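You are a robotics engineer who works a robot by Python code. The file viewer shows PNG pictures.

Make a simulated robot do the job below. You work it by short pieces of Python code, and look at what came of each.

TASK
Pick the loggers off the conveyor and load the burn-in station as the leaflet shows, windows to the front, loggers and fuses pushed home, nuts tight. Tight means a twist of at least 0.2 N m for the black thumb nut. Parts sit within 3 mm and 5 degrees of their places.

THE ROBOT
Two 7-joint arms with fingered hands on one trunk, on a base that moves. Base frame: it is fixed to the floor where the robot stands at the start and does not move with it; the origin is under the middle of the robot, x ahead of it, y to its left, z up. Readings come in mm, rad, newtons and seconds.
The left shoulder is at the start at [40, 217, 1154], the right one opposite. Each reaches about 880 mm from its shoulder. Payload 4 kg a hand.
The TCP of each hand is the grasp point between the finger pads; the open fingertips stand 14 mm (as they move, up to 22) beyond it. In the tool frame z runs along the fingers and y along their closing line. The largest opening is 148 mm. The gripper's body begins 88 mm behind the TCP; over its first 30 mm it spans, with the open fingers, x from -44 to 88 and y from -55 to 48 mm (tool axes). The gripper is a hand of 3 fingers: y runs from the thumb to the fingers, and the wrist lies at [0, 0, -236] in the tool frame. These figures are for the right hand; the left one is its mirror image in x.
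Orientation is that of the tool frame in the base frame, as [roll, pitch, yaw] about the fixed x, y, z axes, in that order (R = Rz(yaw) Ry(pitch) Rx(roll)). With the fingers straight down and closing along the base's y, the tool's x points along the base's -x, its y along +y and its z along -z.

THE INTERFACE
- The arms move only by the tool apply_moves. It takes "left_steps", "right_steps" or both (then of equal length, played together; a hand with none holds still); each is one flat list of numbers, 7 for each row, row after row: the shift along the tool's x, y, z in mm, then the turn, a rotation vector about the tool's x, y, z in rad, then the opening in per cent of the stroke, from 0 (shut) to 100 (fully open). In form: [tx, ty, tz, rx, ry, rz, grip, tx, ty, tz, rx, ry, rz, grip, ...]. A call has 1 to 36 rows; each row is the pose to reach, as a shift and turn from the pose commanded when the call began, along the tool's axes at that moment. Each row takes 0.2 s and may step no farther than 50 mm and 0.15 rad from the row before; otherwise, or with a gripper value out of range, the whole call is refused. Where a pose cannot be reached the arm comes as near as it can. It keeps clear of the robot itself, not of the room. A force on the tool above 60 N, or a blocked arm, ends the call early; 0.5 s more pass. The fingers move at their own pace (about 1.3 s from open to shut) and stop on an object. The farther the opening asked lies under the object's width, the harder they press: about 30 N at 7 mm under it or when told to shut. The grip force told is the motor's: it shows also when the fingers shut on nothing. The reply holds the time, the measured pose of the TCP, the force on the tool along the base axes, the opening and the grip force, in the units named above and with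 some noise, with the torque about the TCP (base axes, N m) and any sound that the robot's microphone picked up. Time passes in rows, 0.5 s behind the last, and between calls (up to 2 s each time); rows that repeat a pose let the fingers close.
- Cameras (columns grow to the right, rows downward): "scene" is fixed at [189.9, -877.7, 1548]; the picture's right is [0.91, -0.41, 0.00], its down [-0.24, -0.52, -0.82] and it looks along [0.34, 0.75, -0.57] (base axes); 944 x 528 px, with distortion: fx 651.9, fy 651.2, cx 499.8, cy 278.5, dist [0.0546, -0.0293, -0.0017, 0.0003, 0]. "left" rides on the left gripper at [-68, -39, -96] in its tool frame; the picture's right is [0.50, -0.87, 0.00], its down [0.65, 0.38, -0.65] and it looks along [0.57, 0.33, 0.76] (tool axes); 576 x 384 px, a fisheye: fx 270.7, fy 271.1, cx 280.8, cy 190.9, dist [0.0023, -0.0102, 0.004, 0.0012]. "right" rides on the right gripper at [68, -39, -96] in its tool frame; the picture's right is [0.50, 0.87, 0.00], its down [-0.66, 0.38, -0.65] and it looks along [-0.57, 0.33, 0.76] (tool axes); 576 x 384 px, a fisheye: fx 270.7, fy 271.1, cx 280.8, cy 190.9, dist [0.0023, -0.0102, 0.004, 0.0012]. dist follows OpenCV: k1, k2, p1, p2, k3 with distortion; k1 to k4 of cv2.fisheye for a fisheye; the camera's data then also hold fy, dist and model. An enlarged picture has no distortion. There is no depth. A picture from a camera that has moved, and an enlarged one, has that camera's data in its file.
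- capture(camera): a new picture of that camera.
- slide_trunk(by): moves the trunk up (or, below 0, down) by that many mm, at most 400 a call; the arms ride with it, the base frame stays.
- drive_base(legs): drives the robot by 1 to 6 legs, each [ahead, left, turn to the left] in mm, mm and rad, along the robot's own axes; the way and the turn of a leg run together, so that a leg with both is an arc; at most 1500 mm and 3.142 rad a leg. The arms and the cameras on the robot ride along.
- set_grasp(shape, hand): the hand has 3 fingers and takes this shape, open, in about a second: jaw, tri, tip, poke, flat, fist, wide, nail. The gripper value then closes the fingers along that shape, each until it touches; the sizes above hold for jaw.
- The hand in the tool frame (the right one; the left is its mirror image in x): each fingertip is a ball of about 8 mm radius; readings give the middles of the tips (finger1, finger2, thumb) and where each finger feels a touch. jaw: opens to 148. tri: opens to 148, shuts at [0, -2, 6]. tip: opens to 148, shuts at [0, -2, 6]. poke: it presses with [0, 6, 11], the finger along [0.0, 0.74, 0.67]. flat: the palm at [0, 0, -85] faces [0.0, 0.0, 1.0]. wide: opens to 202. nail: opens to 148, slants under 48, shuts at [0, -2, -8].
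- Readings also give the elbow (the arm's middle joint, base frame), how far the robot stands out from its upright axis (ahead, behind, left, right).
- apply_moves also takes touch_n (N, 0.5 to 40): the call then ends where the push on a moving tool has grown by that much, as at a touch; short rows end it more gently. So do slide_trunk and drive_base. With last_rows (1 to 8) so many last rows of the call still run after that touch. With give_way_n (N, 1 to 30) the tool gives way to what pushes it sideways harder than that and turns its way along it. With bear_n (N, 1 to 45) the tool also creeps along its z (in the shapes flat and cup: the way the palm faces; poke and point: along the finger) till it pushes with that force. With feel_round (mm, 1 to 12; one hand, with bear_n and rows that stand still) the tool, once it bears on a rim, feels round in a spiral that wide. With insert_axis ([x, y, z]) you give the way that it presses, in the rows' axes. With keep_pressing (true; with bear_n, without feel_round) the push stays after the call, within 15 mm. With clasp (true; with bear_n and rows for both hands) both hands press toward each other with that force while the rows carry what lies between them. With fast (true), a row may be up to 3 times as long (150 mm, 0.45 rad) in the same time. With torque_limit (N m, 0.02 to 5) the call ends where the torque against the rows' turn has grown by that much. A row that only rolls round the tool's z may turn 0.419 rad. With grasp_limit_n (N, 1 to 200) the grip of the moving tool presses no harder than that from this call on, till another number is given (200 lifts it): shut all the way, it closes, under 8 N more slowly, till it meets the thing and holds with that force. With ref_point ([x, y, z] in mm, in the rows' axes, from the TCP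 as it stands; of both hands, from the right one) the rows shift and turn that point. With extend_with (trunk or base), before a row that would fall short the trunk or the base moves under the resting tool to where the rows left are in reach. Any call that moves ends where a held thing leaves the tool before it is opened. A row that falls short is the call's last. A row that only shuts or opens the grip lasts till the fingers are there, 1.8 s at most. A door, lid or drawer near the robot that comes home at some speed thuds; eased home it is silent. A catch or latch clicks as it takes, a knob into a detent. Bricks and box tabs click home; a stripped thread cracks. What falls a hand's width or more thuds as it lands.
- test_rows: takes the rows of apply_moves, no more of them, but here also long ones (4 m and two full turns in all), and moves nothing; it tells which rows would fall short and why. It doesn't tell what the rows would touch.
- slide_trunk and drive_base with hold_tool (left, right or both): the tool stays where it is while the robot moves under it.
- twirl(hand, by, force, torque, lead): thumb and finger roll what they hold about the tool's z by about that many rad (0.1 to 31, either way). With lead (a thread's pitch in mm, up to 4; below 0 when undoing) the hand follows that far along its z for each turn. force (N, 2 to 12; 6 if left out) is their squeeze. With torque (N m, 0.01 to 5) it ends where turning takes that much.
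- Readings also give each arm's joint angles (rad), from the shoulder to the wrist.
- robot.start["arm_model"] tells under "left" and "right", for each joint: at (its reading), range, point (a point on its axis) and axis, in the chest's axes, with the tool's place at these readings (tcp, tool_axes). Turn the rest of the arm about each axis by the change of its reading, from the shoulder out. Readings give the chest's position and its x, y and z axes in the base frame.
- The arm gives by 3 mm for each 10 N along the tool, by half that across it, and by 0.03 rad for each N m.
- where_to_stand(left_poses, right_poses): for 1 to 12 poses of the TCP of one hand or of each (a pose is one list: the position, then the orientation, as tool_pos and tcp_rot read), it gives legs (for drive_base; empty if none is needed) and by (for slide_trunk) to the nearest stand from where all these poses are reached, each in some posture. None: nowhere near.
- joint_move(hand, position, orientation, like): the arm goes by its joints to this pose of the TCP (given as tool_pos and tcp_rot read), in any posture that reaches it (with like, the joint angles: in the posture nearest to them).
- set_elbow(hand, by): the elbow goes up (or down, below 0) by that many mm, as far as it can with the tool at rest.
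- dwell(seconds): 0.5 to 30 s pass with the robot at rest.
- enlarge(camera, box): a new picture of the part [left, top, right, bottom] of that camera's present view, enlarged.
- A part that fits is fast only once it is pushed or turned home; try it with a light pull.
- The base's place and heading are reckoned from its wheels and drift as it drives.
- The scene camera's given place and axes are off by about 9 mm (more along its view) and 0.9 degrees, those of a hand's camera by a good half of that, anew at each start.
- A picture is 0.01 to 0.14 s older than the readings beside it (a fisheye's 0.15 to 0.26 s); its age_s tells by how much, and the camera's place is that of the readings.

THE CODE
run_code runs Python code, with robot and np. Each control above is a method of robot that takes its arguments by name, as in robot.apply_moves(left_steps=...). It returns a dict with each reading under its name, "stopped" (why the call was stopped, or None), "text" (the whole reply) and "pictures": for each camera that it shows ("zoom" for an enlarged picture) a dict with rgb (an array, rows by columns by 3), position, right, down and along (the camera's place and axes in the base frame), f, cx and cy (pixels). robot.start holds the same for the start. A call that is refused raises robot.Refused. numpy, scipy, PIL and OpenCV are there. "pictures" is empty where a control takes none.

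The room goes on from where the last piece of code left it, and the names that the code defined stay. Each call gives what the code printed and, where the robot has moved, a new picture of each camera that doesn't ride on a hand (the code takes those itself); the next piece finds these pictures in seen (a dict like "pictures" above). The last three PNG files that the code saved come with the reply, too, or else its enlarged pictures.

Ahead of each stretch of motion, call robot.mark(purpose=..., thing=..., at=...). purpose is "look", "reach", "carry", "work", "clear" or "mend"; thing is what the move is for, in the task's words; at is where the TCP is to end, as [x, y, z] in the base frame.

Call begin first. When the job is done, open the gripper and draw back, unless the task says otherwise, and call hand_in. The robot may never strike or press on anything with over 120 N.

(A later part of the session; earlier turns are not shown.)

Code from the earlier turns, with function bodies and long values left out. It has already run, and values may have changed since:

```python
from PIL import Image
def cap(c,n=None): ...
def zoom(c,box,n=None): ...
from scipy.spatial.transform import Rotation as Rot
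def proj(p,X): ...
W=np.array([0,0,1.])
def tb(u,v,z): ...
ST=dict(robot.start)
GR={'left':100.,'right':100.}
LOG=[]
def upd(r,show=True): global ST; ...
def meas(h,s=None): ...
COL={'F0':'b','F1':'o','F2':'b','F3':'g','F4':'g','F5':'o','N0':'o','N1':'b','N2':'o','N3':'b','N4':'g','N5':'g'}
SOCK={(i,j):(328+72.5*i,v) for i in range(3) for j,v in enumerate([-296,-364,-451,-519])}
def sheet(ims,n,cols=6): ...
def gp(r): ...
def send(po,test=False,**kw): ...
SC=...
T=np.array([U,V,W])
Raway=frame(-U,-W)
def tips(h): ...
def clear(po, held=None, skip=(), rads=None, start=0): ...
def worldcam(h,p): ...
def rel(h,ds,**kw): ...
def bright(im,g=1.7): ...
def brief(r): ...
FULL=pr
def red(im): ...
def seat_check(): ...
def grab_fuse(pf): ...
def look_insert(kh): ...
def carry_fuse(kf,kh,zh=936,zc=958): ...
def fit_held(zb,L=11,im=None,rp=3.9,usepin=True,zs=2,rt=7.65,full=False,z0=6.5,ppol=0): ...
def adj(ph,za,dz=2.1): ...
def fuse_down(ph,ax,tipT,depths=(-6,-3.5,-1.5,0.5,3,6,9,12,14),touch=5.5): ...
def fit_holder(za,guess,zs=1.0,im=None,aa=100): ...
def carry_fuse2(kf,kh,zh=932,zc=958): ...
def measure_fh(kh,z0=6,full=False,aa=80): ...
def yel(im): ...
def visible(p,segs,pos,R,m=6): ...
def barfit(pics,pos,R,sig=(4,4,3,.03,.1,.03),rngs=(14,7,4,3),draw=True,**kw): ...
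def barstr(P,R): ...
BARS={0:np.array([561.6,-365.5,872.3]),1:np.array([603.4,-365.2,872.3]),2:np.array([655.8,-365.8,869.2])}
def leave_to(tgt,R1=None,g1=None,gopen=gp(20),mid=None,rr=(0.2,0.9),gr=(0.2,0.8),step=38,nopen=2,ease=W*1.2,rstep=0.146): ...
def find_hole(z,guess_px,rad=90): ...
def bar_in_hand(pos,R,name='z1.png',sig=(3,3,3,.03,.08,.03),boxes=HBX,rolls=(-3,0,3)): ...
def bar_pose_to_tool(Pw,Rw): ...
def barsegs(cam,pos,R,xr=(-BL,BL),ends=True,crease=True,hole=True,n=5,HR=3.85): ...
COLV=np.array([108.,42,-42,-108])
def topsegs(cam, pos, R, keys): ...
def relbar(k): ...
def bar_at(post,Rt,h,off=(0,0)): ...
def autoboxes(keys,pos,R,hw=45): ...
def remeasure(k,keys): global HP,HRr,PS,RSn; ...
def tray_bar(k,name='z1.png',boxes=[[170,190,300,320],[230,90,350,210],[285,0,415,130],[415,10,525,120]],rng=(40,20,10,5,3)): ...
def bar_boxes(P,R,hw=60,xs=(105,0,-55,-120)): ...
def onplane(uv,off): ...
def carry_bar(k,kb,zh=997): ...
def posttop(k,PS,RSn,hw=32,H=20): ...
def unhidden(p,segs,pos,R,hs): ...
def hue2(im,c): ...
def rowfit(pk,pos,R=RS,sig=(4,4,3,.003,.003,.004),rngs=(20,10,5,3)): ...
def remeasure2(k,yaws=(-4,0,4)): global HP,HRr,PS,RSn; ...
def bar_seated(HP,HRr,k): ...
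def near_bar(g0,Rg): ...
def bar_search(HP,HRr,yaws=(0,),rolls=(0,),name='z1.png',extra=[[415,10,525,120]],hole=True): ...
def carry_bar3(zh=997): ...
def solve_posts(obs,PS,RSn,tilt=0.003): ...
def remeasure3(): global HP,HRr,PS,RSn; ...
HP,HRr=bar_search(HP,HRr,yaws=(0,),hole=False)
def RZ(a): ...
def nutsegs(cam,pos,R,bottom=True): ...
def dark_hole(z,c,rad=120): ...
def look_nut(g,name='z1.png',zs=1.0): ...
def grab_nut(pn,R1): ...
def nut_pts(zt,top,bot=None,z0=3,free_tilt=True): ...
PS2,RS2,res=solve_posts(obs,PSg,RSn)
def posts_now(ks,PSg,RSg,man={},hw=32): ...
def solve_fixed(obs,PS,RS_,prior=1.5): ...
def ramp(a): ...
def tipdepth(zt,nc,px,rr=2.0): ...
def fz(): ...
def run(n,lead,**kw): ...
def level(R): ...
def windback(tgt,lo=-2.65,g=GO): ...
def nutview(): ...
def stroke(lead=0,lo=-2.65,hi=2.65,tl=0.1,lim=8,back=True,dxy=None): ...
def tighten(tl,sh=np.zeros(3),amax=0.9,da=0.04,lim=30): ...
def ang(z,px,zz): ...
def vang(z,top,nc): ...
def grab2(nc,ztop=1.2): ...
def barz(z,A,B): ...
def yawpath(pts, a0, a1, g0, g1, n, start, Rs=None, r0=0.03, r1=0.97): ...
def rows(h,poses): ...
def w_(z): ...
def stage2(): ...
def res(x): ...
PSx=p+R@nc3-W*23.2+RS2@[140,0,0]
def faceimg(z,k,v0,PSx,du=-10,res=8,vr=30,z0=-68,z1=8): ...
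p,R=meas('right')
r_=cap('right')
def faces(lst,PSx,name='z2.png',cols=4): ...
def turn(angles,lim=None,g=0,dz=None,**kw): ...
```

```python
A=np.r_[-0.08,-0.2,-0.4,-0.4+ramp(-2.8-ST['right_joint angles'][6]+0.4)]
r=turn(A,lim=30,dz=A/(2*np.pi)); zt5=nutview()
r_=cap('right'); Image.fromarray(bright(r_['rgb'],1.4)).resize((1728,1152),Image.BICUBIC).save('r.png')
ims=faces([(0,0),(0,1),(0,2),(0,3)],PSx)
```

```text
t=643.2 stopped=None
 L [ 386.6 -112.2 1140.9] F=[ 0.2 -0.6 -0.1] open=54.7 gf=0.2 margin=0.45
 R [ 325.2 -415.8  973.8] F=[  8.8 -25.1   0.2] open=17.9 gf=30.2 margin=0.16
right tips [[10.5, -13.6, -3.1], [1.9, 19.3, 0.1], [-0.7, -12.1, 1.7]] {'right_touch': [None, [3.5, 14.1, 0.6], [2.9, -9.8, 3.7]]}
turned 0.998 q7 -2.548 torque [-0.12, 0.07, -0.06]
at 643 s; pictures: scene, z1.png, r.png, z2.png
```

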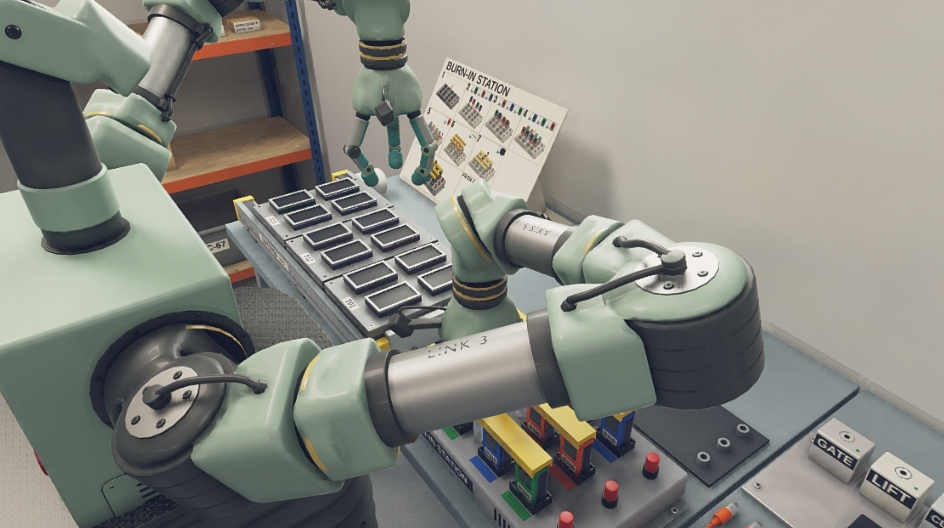

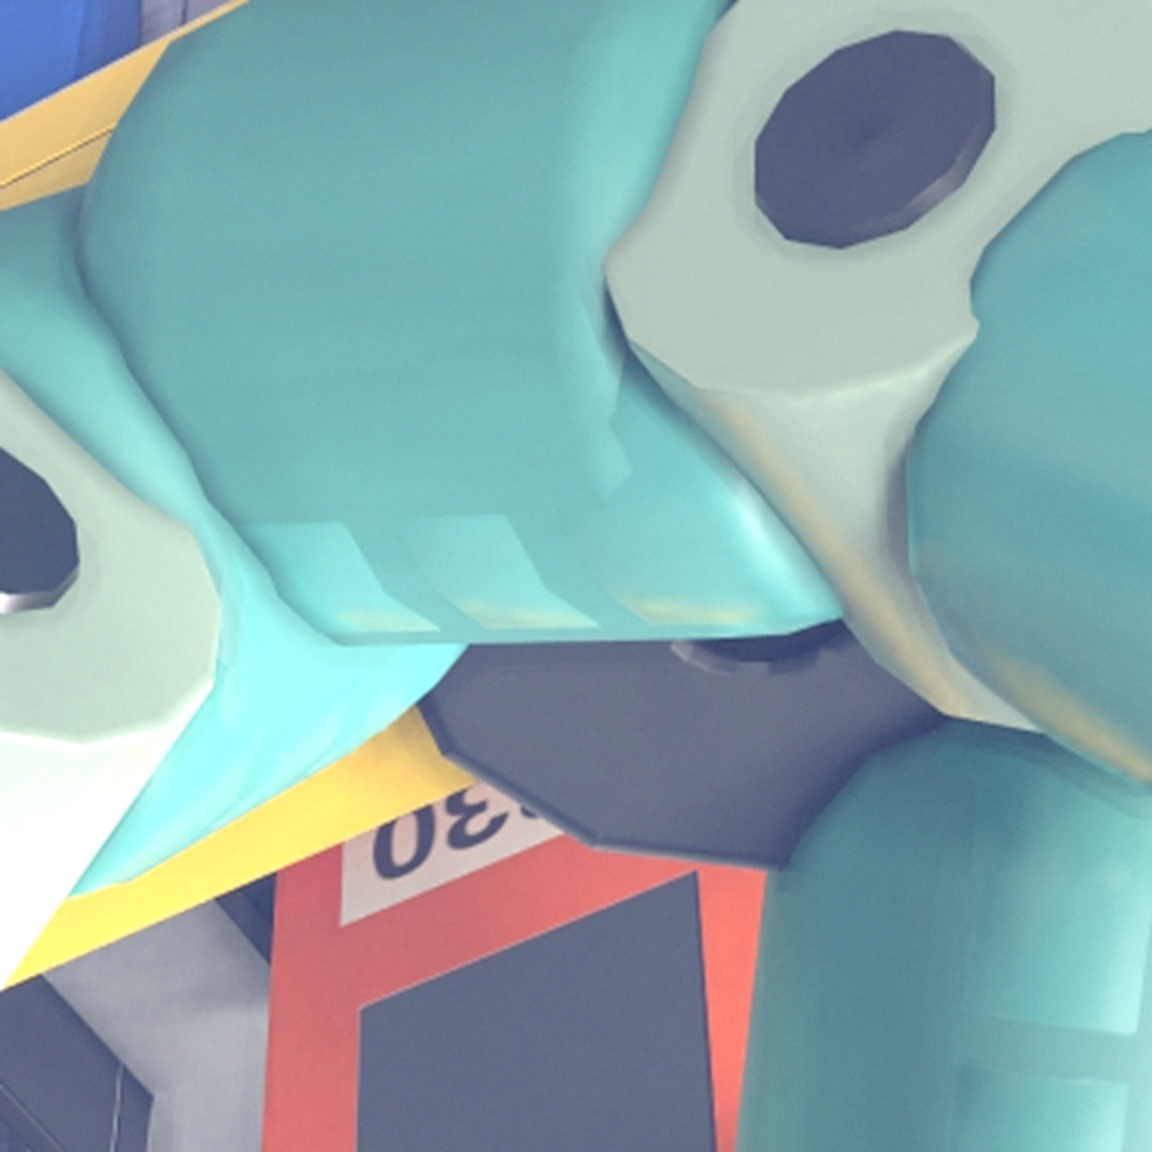

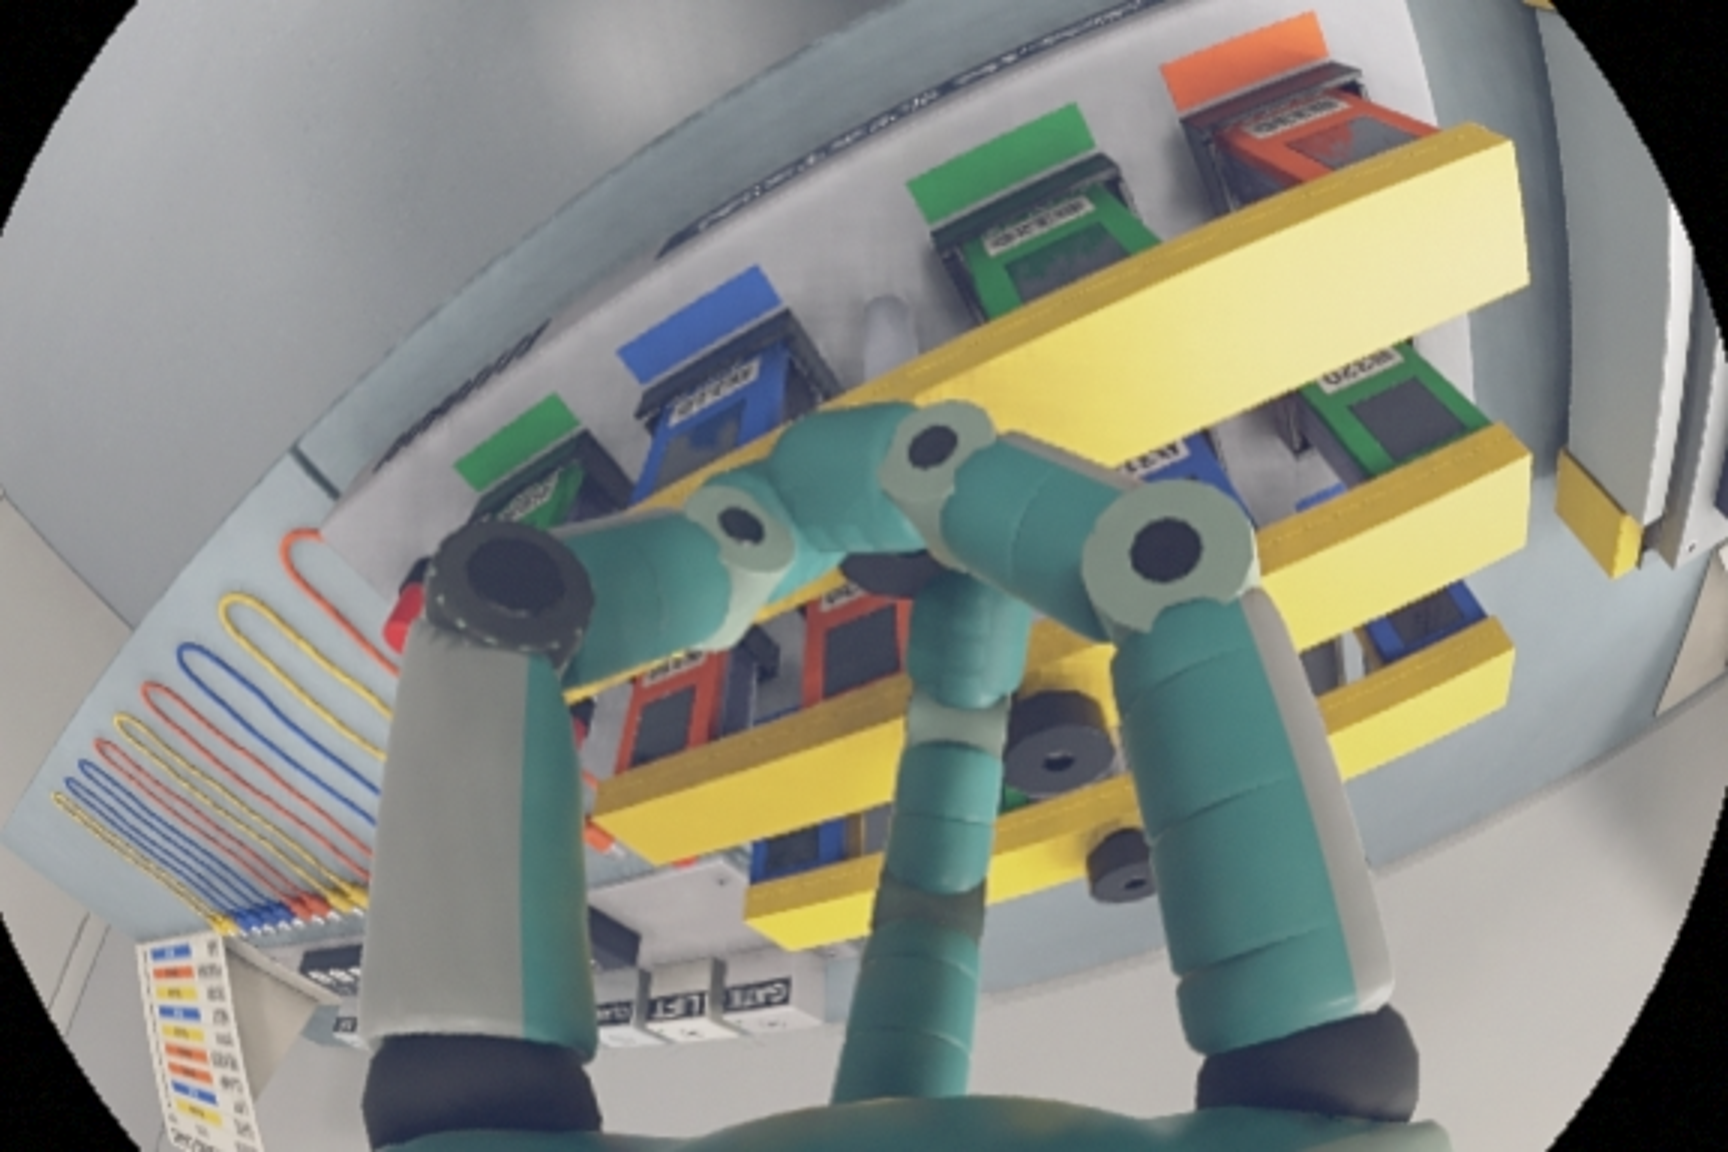

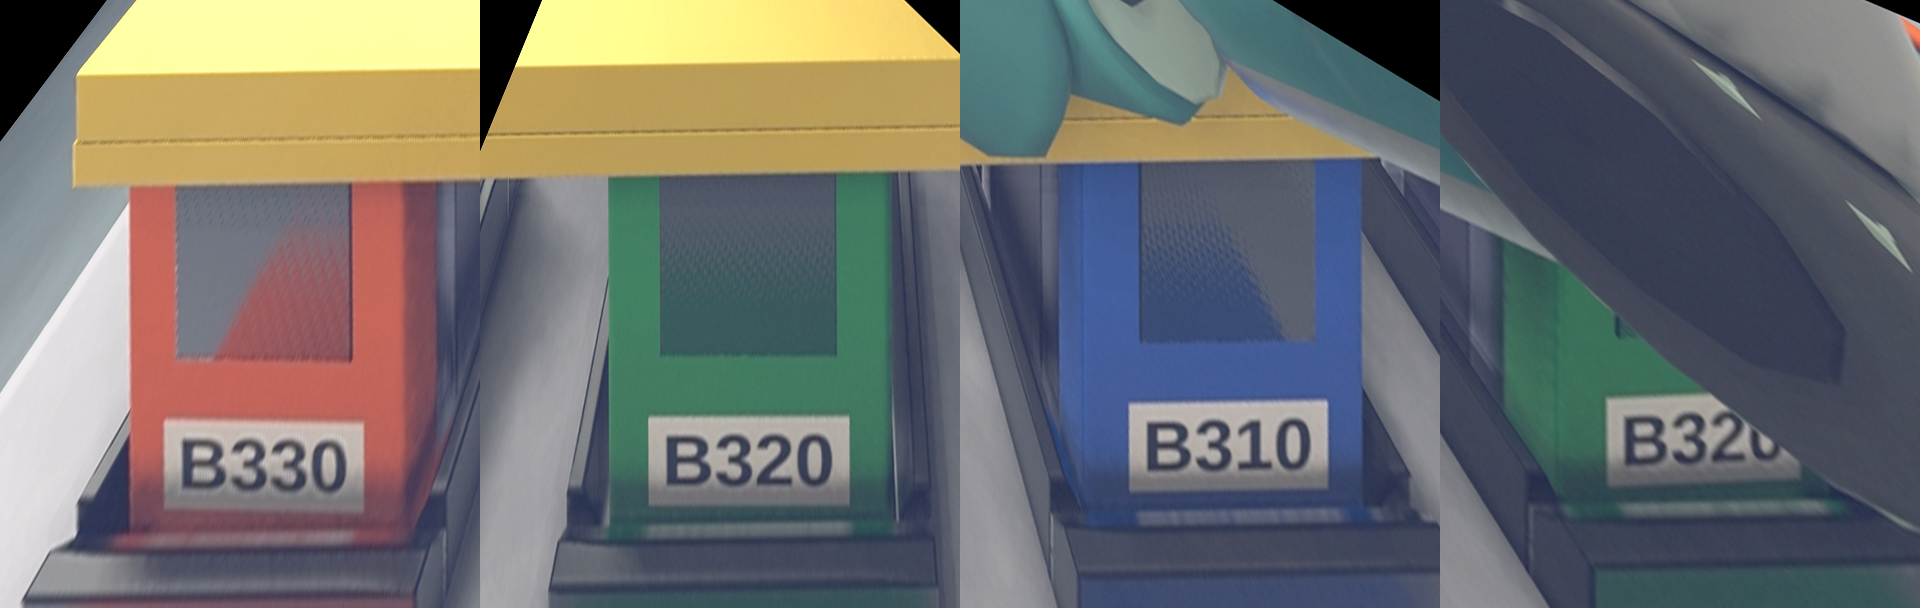

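```python
g=gp(26)
r=upd(robot.apply_moves(right_steps=[0,0,0,0,0,0,g, 0,0,-1.5,0,0,0,g, 0,0,-1.5,0,0,0,g],grasp_limit_n=10),False); GR['right']=g; brief(r); tips('right'); print(ST['right_joint angles'],ST['right_ft_torque'])
zt5=nutview(); r_=cap('right'); Image.fromarray(bright(r_['rgb'],1.4)).resize((1728,1152),Image.BICUBIC).save('r.png')
ims=faces([(0,0),(0,1),(0,2),(0,3)],PSx)
```

```text
t=646.6 stopped=None
 L [ 384.9 -109.6 1140.6] F=[ 0.7 -0.7 -0.7] open=54.7 gf=0.0 margin=0.45
 R [ 323.8 -405.9  976.5] F=[-0.1 -0.2  0.7] open=36.2 gf=0.0 margin=0.16
right tips [[22.4, 13.2, 5.5], [-22.6, 12.0, 6.1], [0.2, -26.4, 6.8]] {'right_touch': [None, [3.5, 14.1, 0.6], [2.9, -9.8, 3.7]]}
[1.977, 0.682, -1.843, 2.353, -1.833, 1.613, -2.557] [-0.02, 0.03, 0.01]
at 647 s; pictures: scene, z1.png, r.png, z2.png
```

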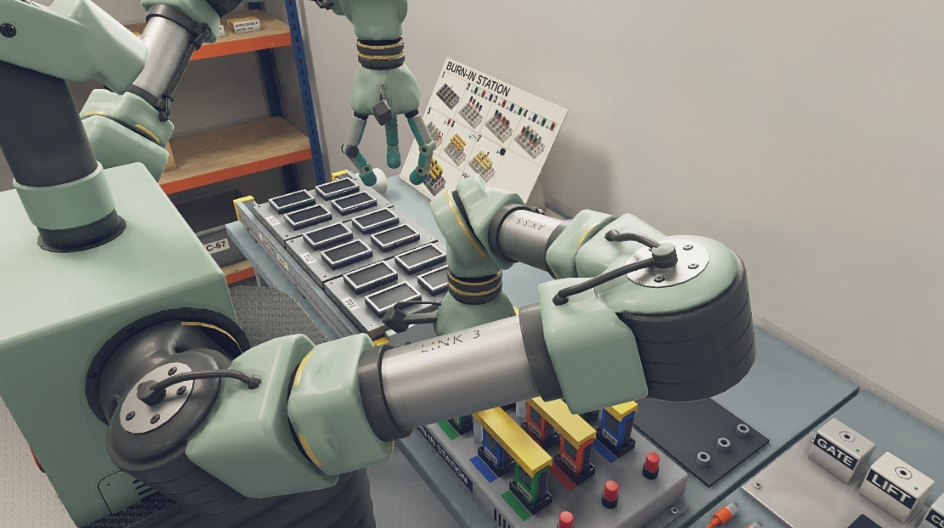

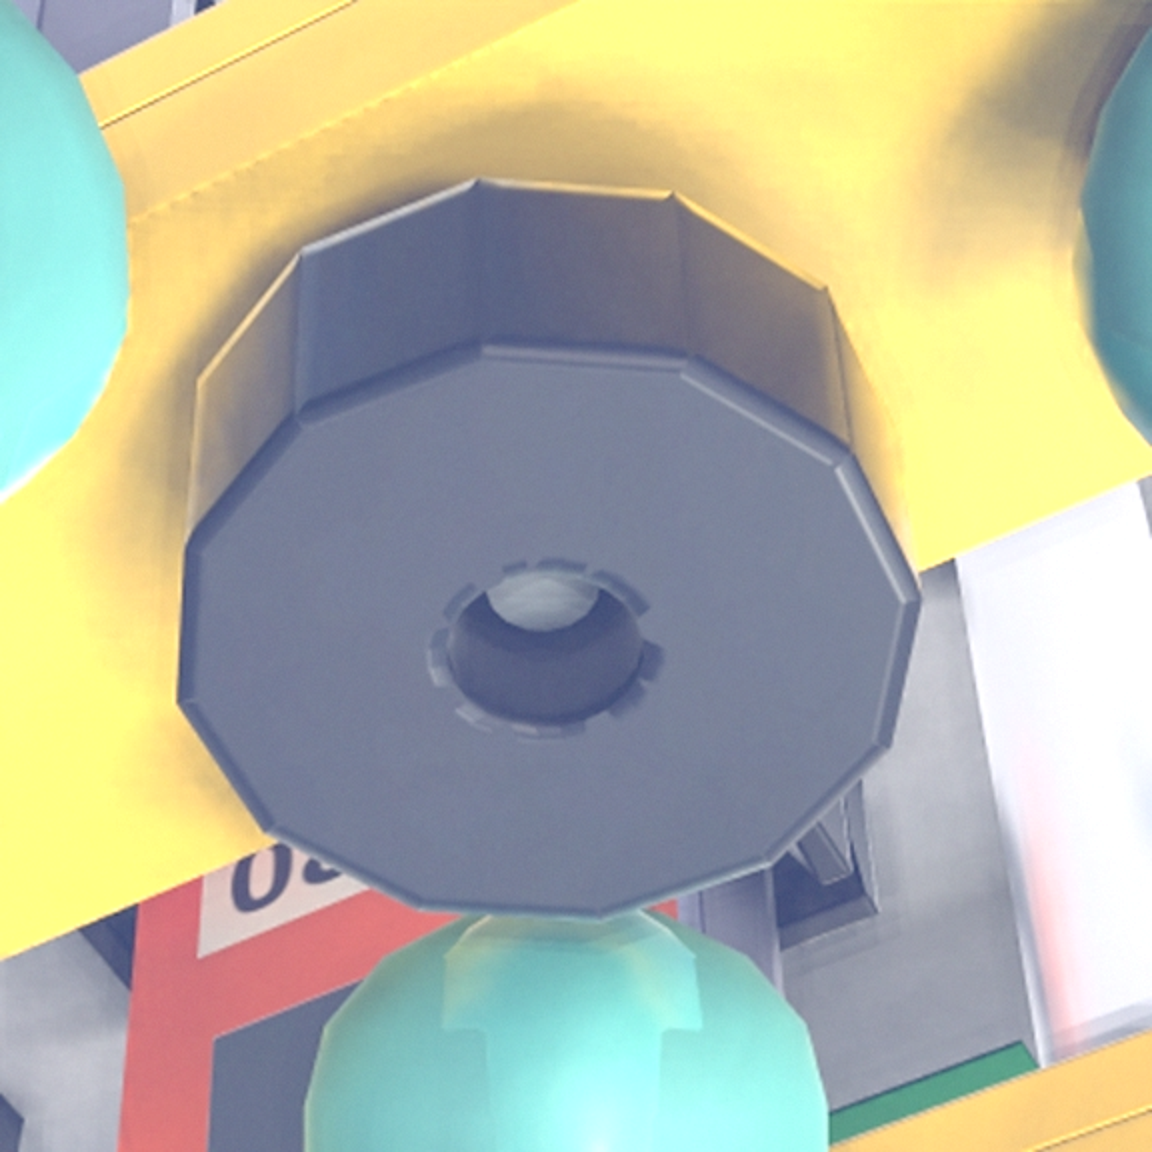

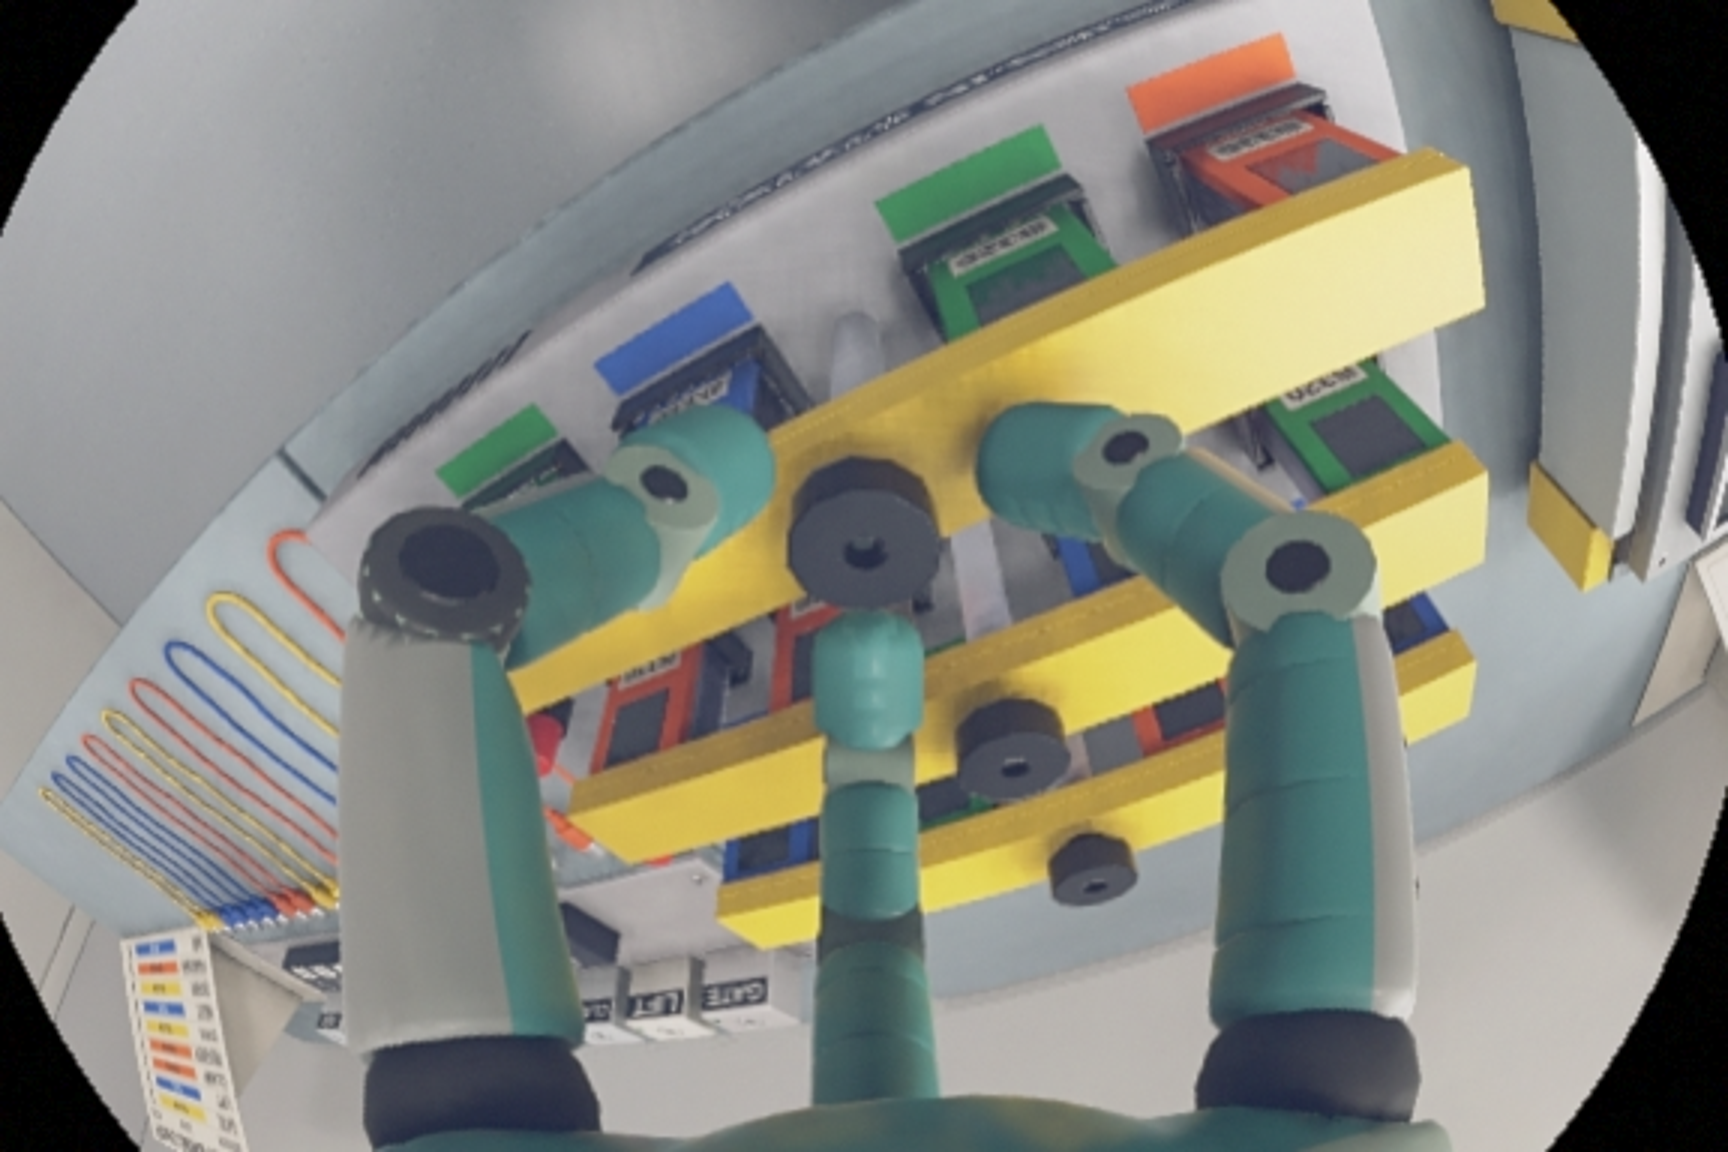

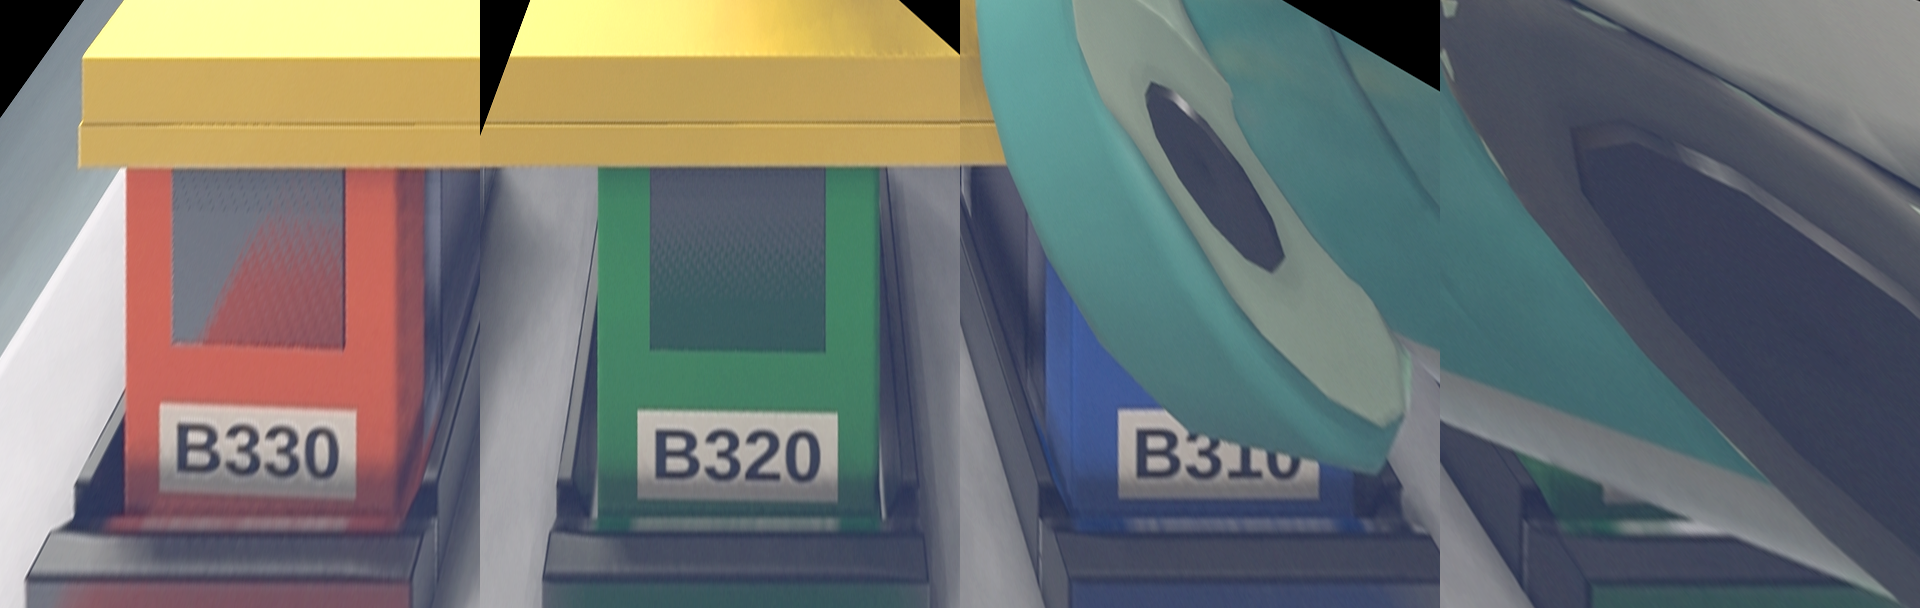

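```python
robot.mark(purpose='mend',thing='black thumb nut',at=[float(x) for x in meas('right')[0]+W*2])
r=stroke(0,lo=2.85,hi=-2.85,lim=10,dxy=tb(-0.3,0,-0.6))
for ld in (0.3,1.0):
    if not r['stopped'] and np.linalg.norm(fz())<6: r=stroke(ld,lo=2.85,hi=-2.85,lim=10)
zt5=nutview()
```

```text
rows 31 dt 1.5 q [1.963, 0.682, -1.827, 2.358, -1.848, 1.63, -2.407] torque [0.01, 0.01, 0.02]
t=648.1 stopped=stopped in row 4 (right hand): the held thing left the tool; the commanded pose is now the measured one
 L [ 384.7 -109.6 1140.7] F=[ 0.2 -1.2  0.3] open=54.7 gf=0.2 margin=0.45
 R [ 323.  -406.5  975.9] F=[-0.  -0.1 -0.3] open=30.8 gf=0.1 margin=0.16
right tips [[20.5, 12.2, 6.0], [-20.6, 12.0, 6.7], [0.4, -23.5, 5.9]] {'right_touch': [None, [3.5, 14.1, 0.6], [2.9, -9.8, 3.7]]}
at 648 s; pictures: scene, z1.png
```

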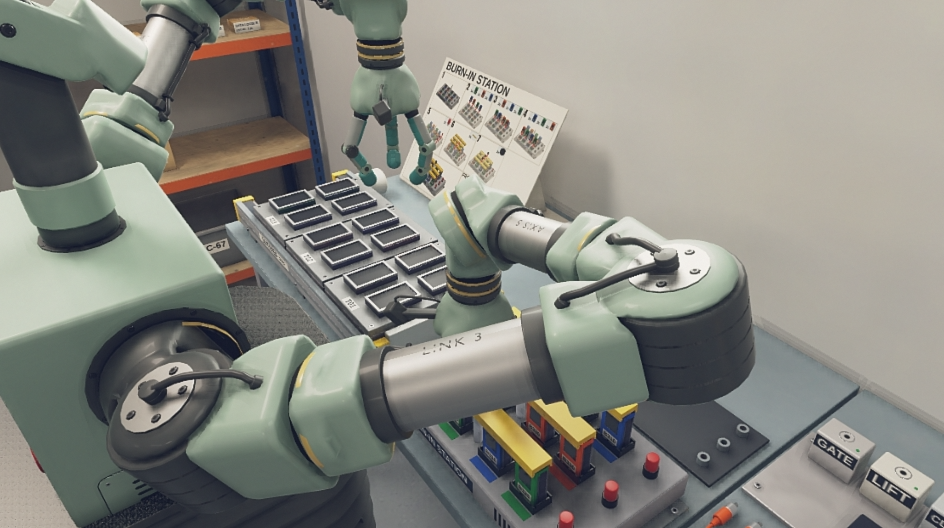

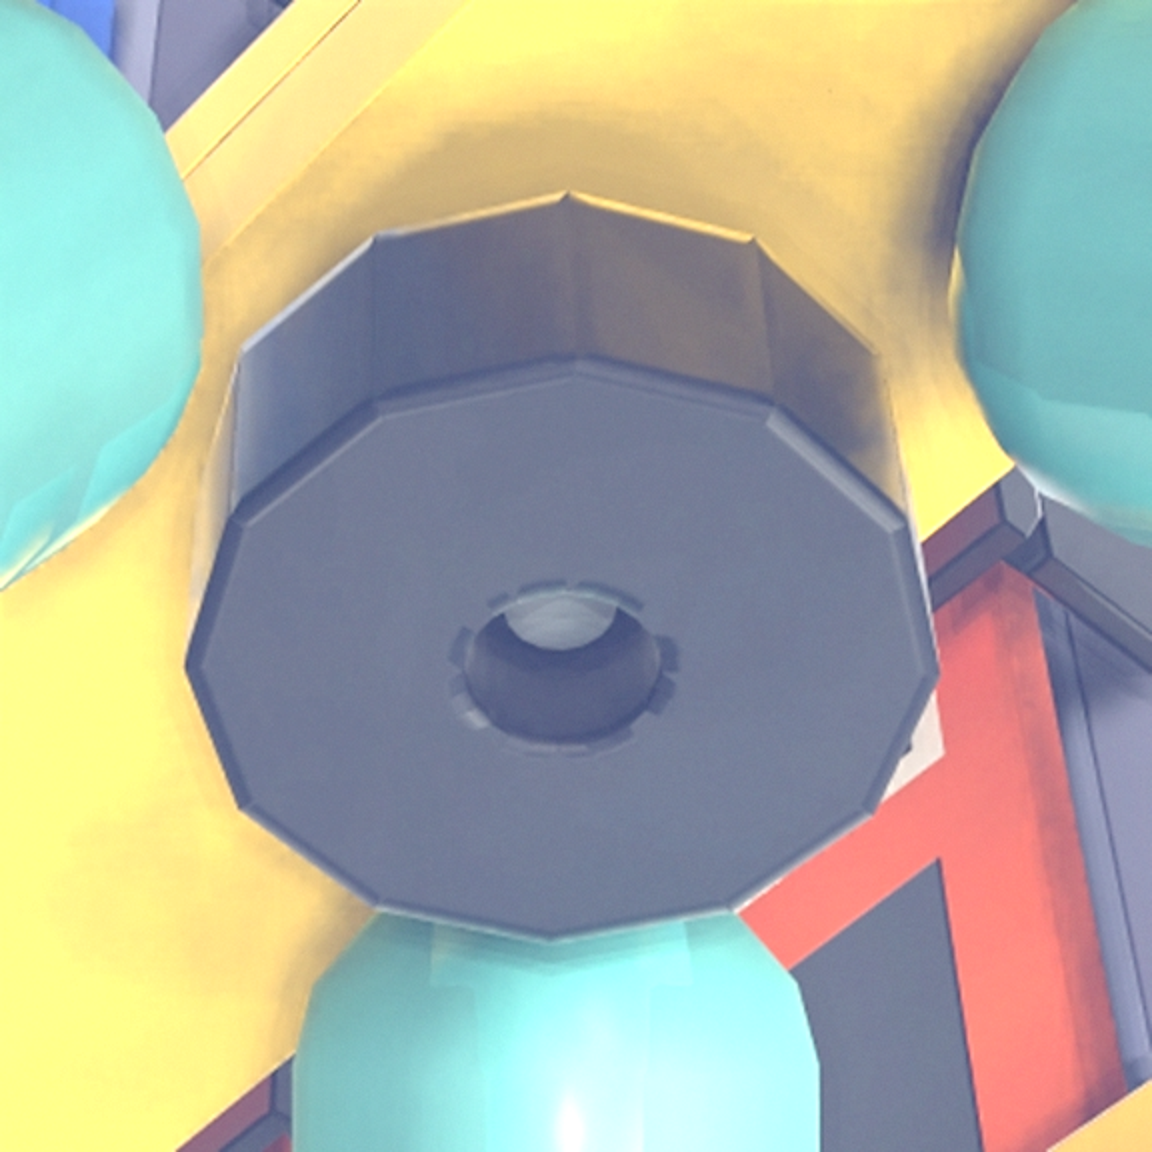

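```python
r=stroke(0,lo=2.85,hi=-2.85,lim=10)
for ld in (0.3,1.0):
    if not r['stopped'] and np.linalg.norm(fz())<6: r=stroke(ld,lo=2.85,hi=-2.85,lim=10)
zt5=nutview()
```

```text
rows 30 dt 7.2 q [1.995, 0.674, -1.862, 2.356, -1.827, 1.593, -2.857] torque [-0.03, -0.01, -0.03]
t=655.3 stopped=None
 L [ 384.9 -109.8 1140.6] F=[-0.1 -0.1 -0.3] open=54.7 gf=0.1 margin=0.45
 R [ 323.7 -404.8  976.3] F=[ 2.8 -3.3  1.1] open=19.9 gf=10.2 margin=0.14
right tips [[12.6, 9.4, 5.2], [-14.8, 9.0, 5.9], [0.0, -18.7, 5.5]] {'right_touch': [[9.3, 5.2, 5.3], [-11.0, 4.7, 5.9], [0.4, -14.1, 5.8]]}
rows 32 dt 8.3 q [2.005, 0.675, -1.876, 2.358, -1.819, 1.58, -2.85] torque [-0.03, -0.02, -0.01]
t=663.6 stopped=None
 L [ 385.1 -110.1 1140.5] F=[-0.3 -0.4 -0.4] open=54.7 gf=0.1 margin=0.45
 R [ 323.2 -406.5  976. ] F=[ 2.7 -2.9  0. ] open=21.8 gf=9.9 margin=0.15
right tips [[13.6, 8.5, 4.8], [-15.8, 8.8, 6.2], [-0.1, -18.4, 5.7]] {'right_touch': [[9.6, 5.8, 5.0], [-10.5, 6.3, 5.8], [1.1, -13.6, 5.6]]}
rows 32 dt 9.0 q [2.007, 0.677, -1.88, 2.356, -1.813, 1.576, -2.852] torque [-0.02, 0.01, -0.03]
t=672.6 stopped=None
 L [ 384.7 -109.9 1140.5] F=[0.7 0.1 0.1] open=54.7 gf=0.1 margin=0.45
 R [ 322.5 -406.8  977.2] F=[-0.4 -2.7  1.6] open=19.2 gf=10.0 margin=0.15
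right tips [[14.0, 7.8, 5.9], [-15.8, 8.8, 6.2], [-0.1, -18.4, 5.7]] {'right_touch': [[9.3, 5.7, 5.8], [-10.7, 7.3, 5.8], [-1.0, -13.0, 6.2]]}
at 673 s; pictures: scene, z1.png
```

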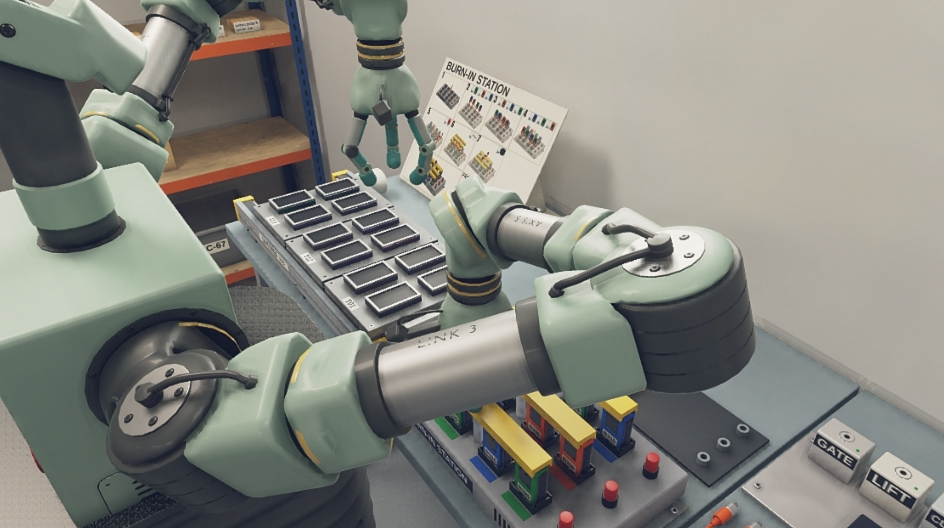

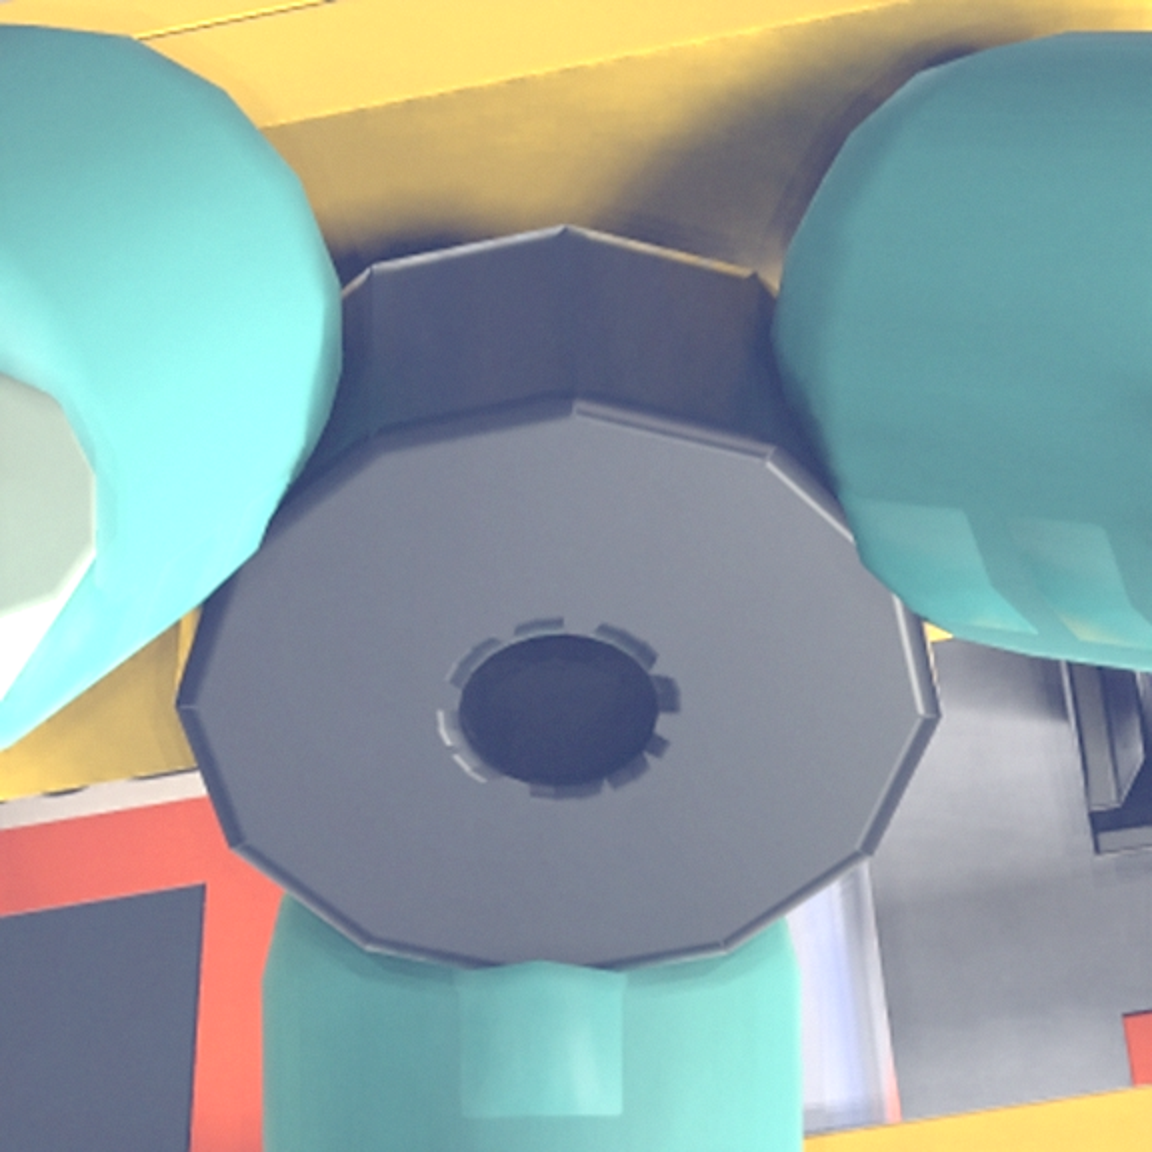

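```python
r=stroke(2.2,lo=2.95,hi=-2.9,lim=10)
r=rel('right',[(W*h+tb(0,-0.6,0),0) for h in(1,2.5,4.5,7,10,13)],touch_n=4); tips('right'); zt5=nutview()
```

```text
rows 32 dt 8.5 q [2.004, 0.672, -1.868, 2.356, -1.819, 1.588, -2.899] torque [-0.04, 0.01, 0.01]
t=681.1 stopped=None
 L [ 384.8 -109.7 1140.5] F=[ 0.8 -0.4 -0.6] open=54.7 gf=0.2 margin=0.45
 R [ 323.1 -405.2  979.5] F=[-0.5 -1.1  0.8] open=20.4 gf=10.1 margin=0.10
right tips [[14.3, 7.8, 4.9], [-16.2, 7.4, 6.3], [-0.1, -18.4, 5.7]] {'right_touch': [[9.9, 4.9, 5.4], [-12.2, 4.7, 5.8], [-1.1, -13.8, 5.6]]}
t=682.7 stopped=None
 L [ 384.7 -109.4 1140.6] F=[-0.3 -0.9  0. ] open=54.7 gf=0.1 margin=0.45
 R [ 323.1 -405.9  993.6] F=[-0.5 -0.3  0.2] open=19.4 gf=9.9 margin=0.08
right tips [[14.6, 8.0, 6.2], [-14.9, 8.7, 5.3], [-0.1, -18.4, 5.7]] {'right_touch': [[11.0, 5.0, 6.0], [-10.5, 5.3, 5.5], [-0.3, -14.0, 6.0]]}
at 683 s; pictures: scene, z1.png
```

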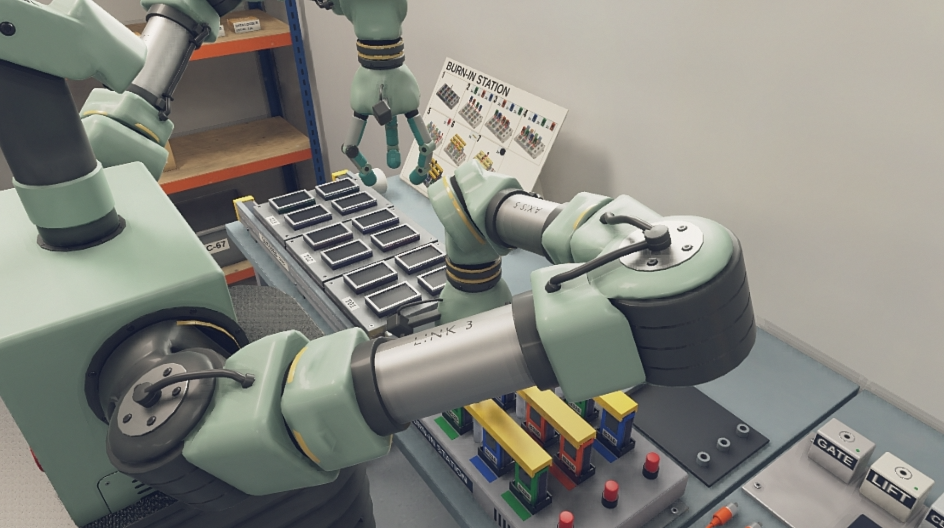

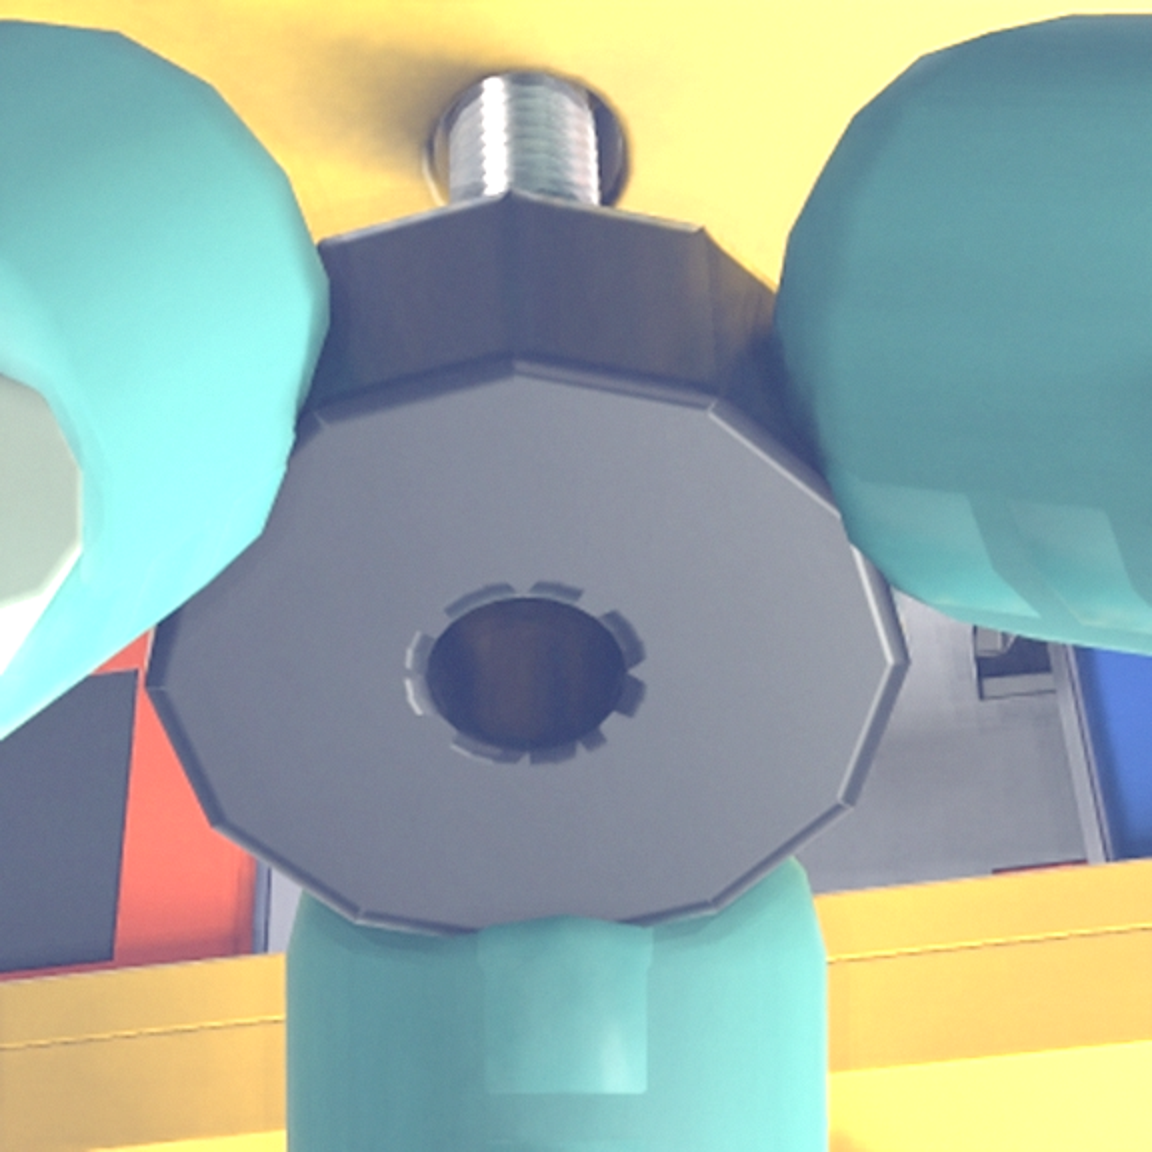

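```python
p0,R0=meas('right'); a0=np.degrees(Rot.from_matrix(R0@Raway.T).as_rotvec()[2])%360; print(a0)
tgt=tb(600,-520,872)
o=yawpath([p0+W*14+tb(4,-3,0),tb(400,-445,1018),tb(520,-495,1010),tb(595,-518,960),tgt+W*25,tgt],a0,114,0,0,19,p0,R0)
po={'right':o}; print([tuple(int(round(y)) for y in T@x[0]) for x in o])
c=clear(po,held=('right',np.array([0,0,1.]),np.eye(3),(13,13,8),(0,0,8)),start=1); t=send(po,test=True); print(t)
if t.startswith('every') and c>5:
    robot.mark(purpose='mend',thing='black thumb nut',at=[float(x) for x in tb(600,-520,863)])
    r=send(po)
    if not r['stopped']: r=rel('right',[(-W*h,0) for h in(3,5.5,7.5,9,10.5,12,13.5)],touch_n=2.5)
    r_=cap('right'); Image.fromarray(bright(r_['rgb'],1.6)).resize((1152,768)).save('r.png'); print(BARS,HP,HRr)
```

```text
231.98647331722657
max step 26.474237570136484 0.12635233387959346
[(326, -408, 999), (334, -412, 1005), (349, -420, 1010), (369, -430, 1013), (393, -441, 1015), (417, -452, 1016), (441, -462, 1015), (466, -472, 1014), (490, -482, 1010), (514, -491, 1005), (537, -500, 996), (560, -507, 984), (579, -513, 967), (594, -518, 945), (598, -519, 922), (599, -520, 902), (600, -520, 888), (600, -520, 877), (600, -520, 872)]
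clearance [(6.9, 'held:table', 18), (9.6, 'held:post0', 1), (9.9, 'r:table', 18), (13.7, 'r:post0', 1), (21.8, 'held:pn1', 3)] rows 19
every row is in reach
t=687.1 stopped=None
 L [ 384.9 -109.5 1140.6] F=[-0.  -0.5 -1. ] open=54.7 gf=0.2 margin=0.46
 R [ 601.  -517.6  868.2] F=[ 0.2  0.4 -0.8] open=19.0 gf=10.1 margin=0.65
t=688.6 stopped=stopped in row 5 (right hand): the force on the tool changed by as much as was asked; the commanded pose now lies on the row's line, as far along as the tool got
 L [ 385.2 -109.6 1140.4] F=[ 0.2 -0.6 -0.1] open=54.7 gf=0.0 margin=0.45
 R [ 600.3 -521.1  862.9] F=[ 0.3 -1.2  0.4] open=19.6 gf=10.1 margin=0.65
{0: array([ 547.28, -363.01,  865.81]), 1: array([ 606.69, -362.47,  869.64]), 2: array([ 655.8, -365.8,  869.2])} [ 0.83 -8.21 -8.5 ] [[-1.   -0.02  0.02]
 [-0.02  0.99 -0.12]
 [-0.02 -0.12 -0.99]]
at 689 s; pictures: scene, r.png
```

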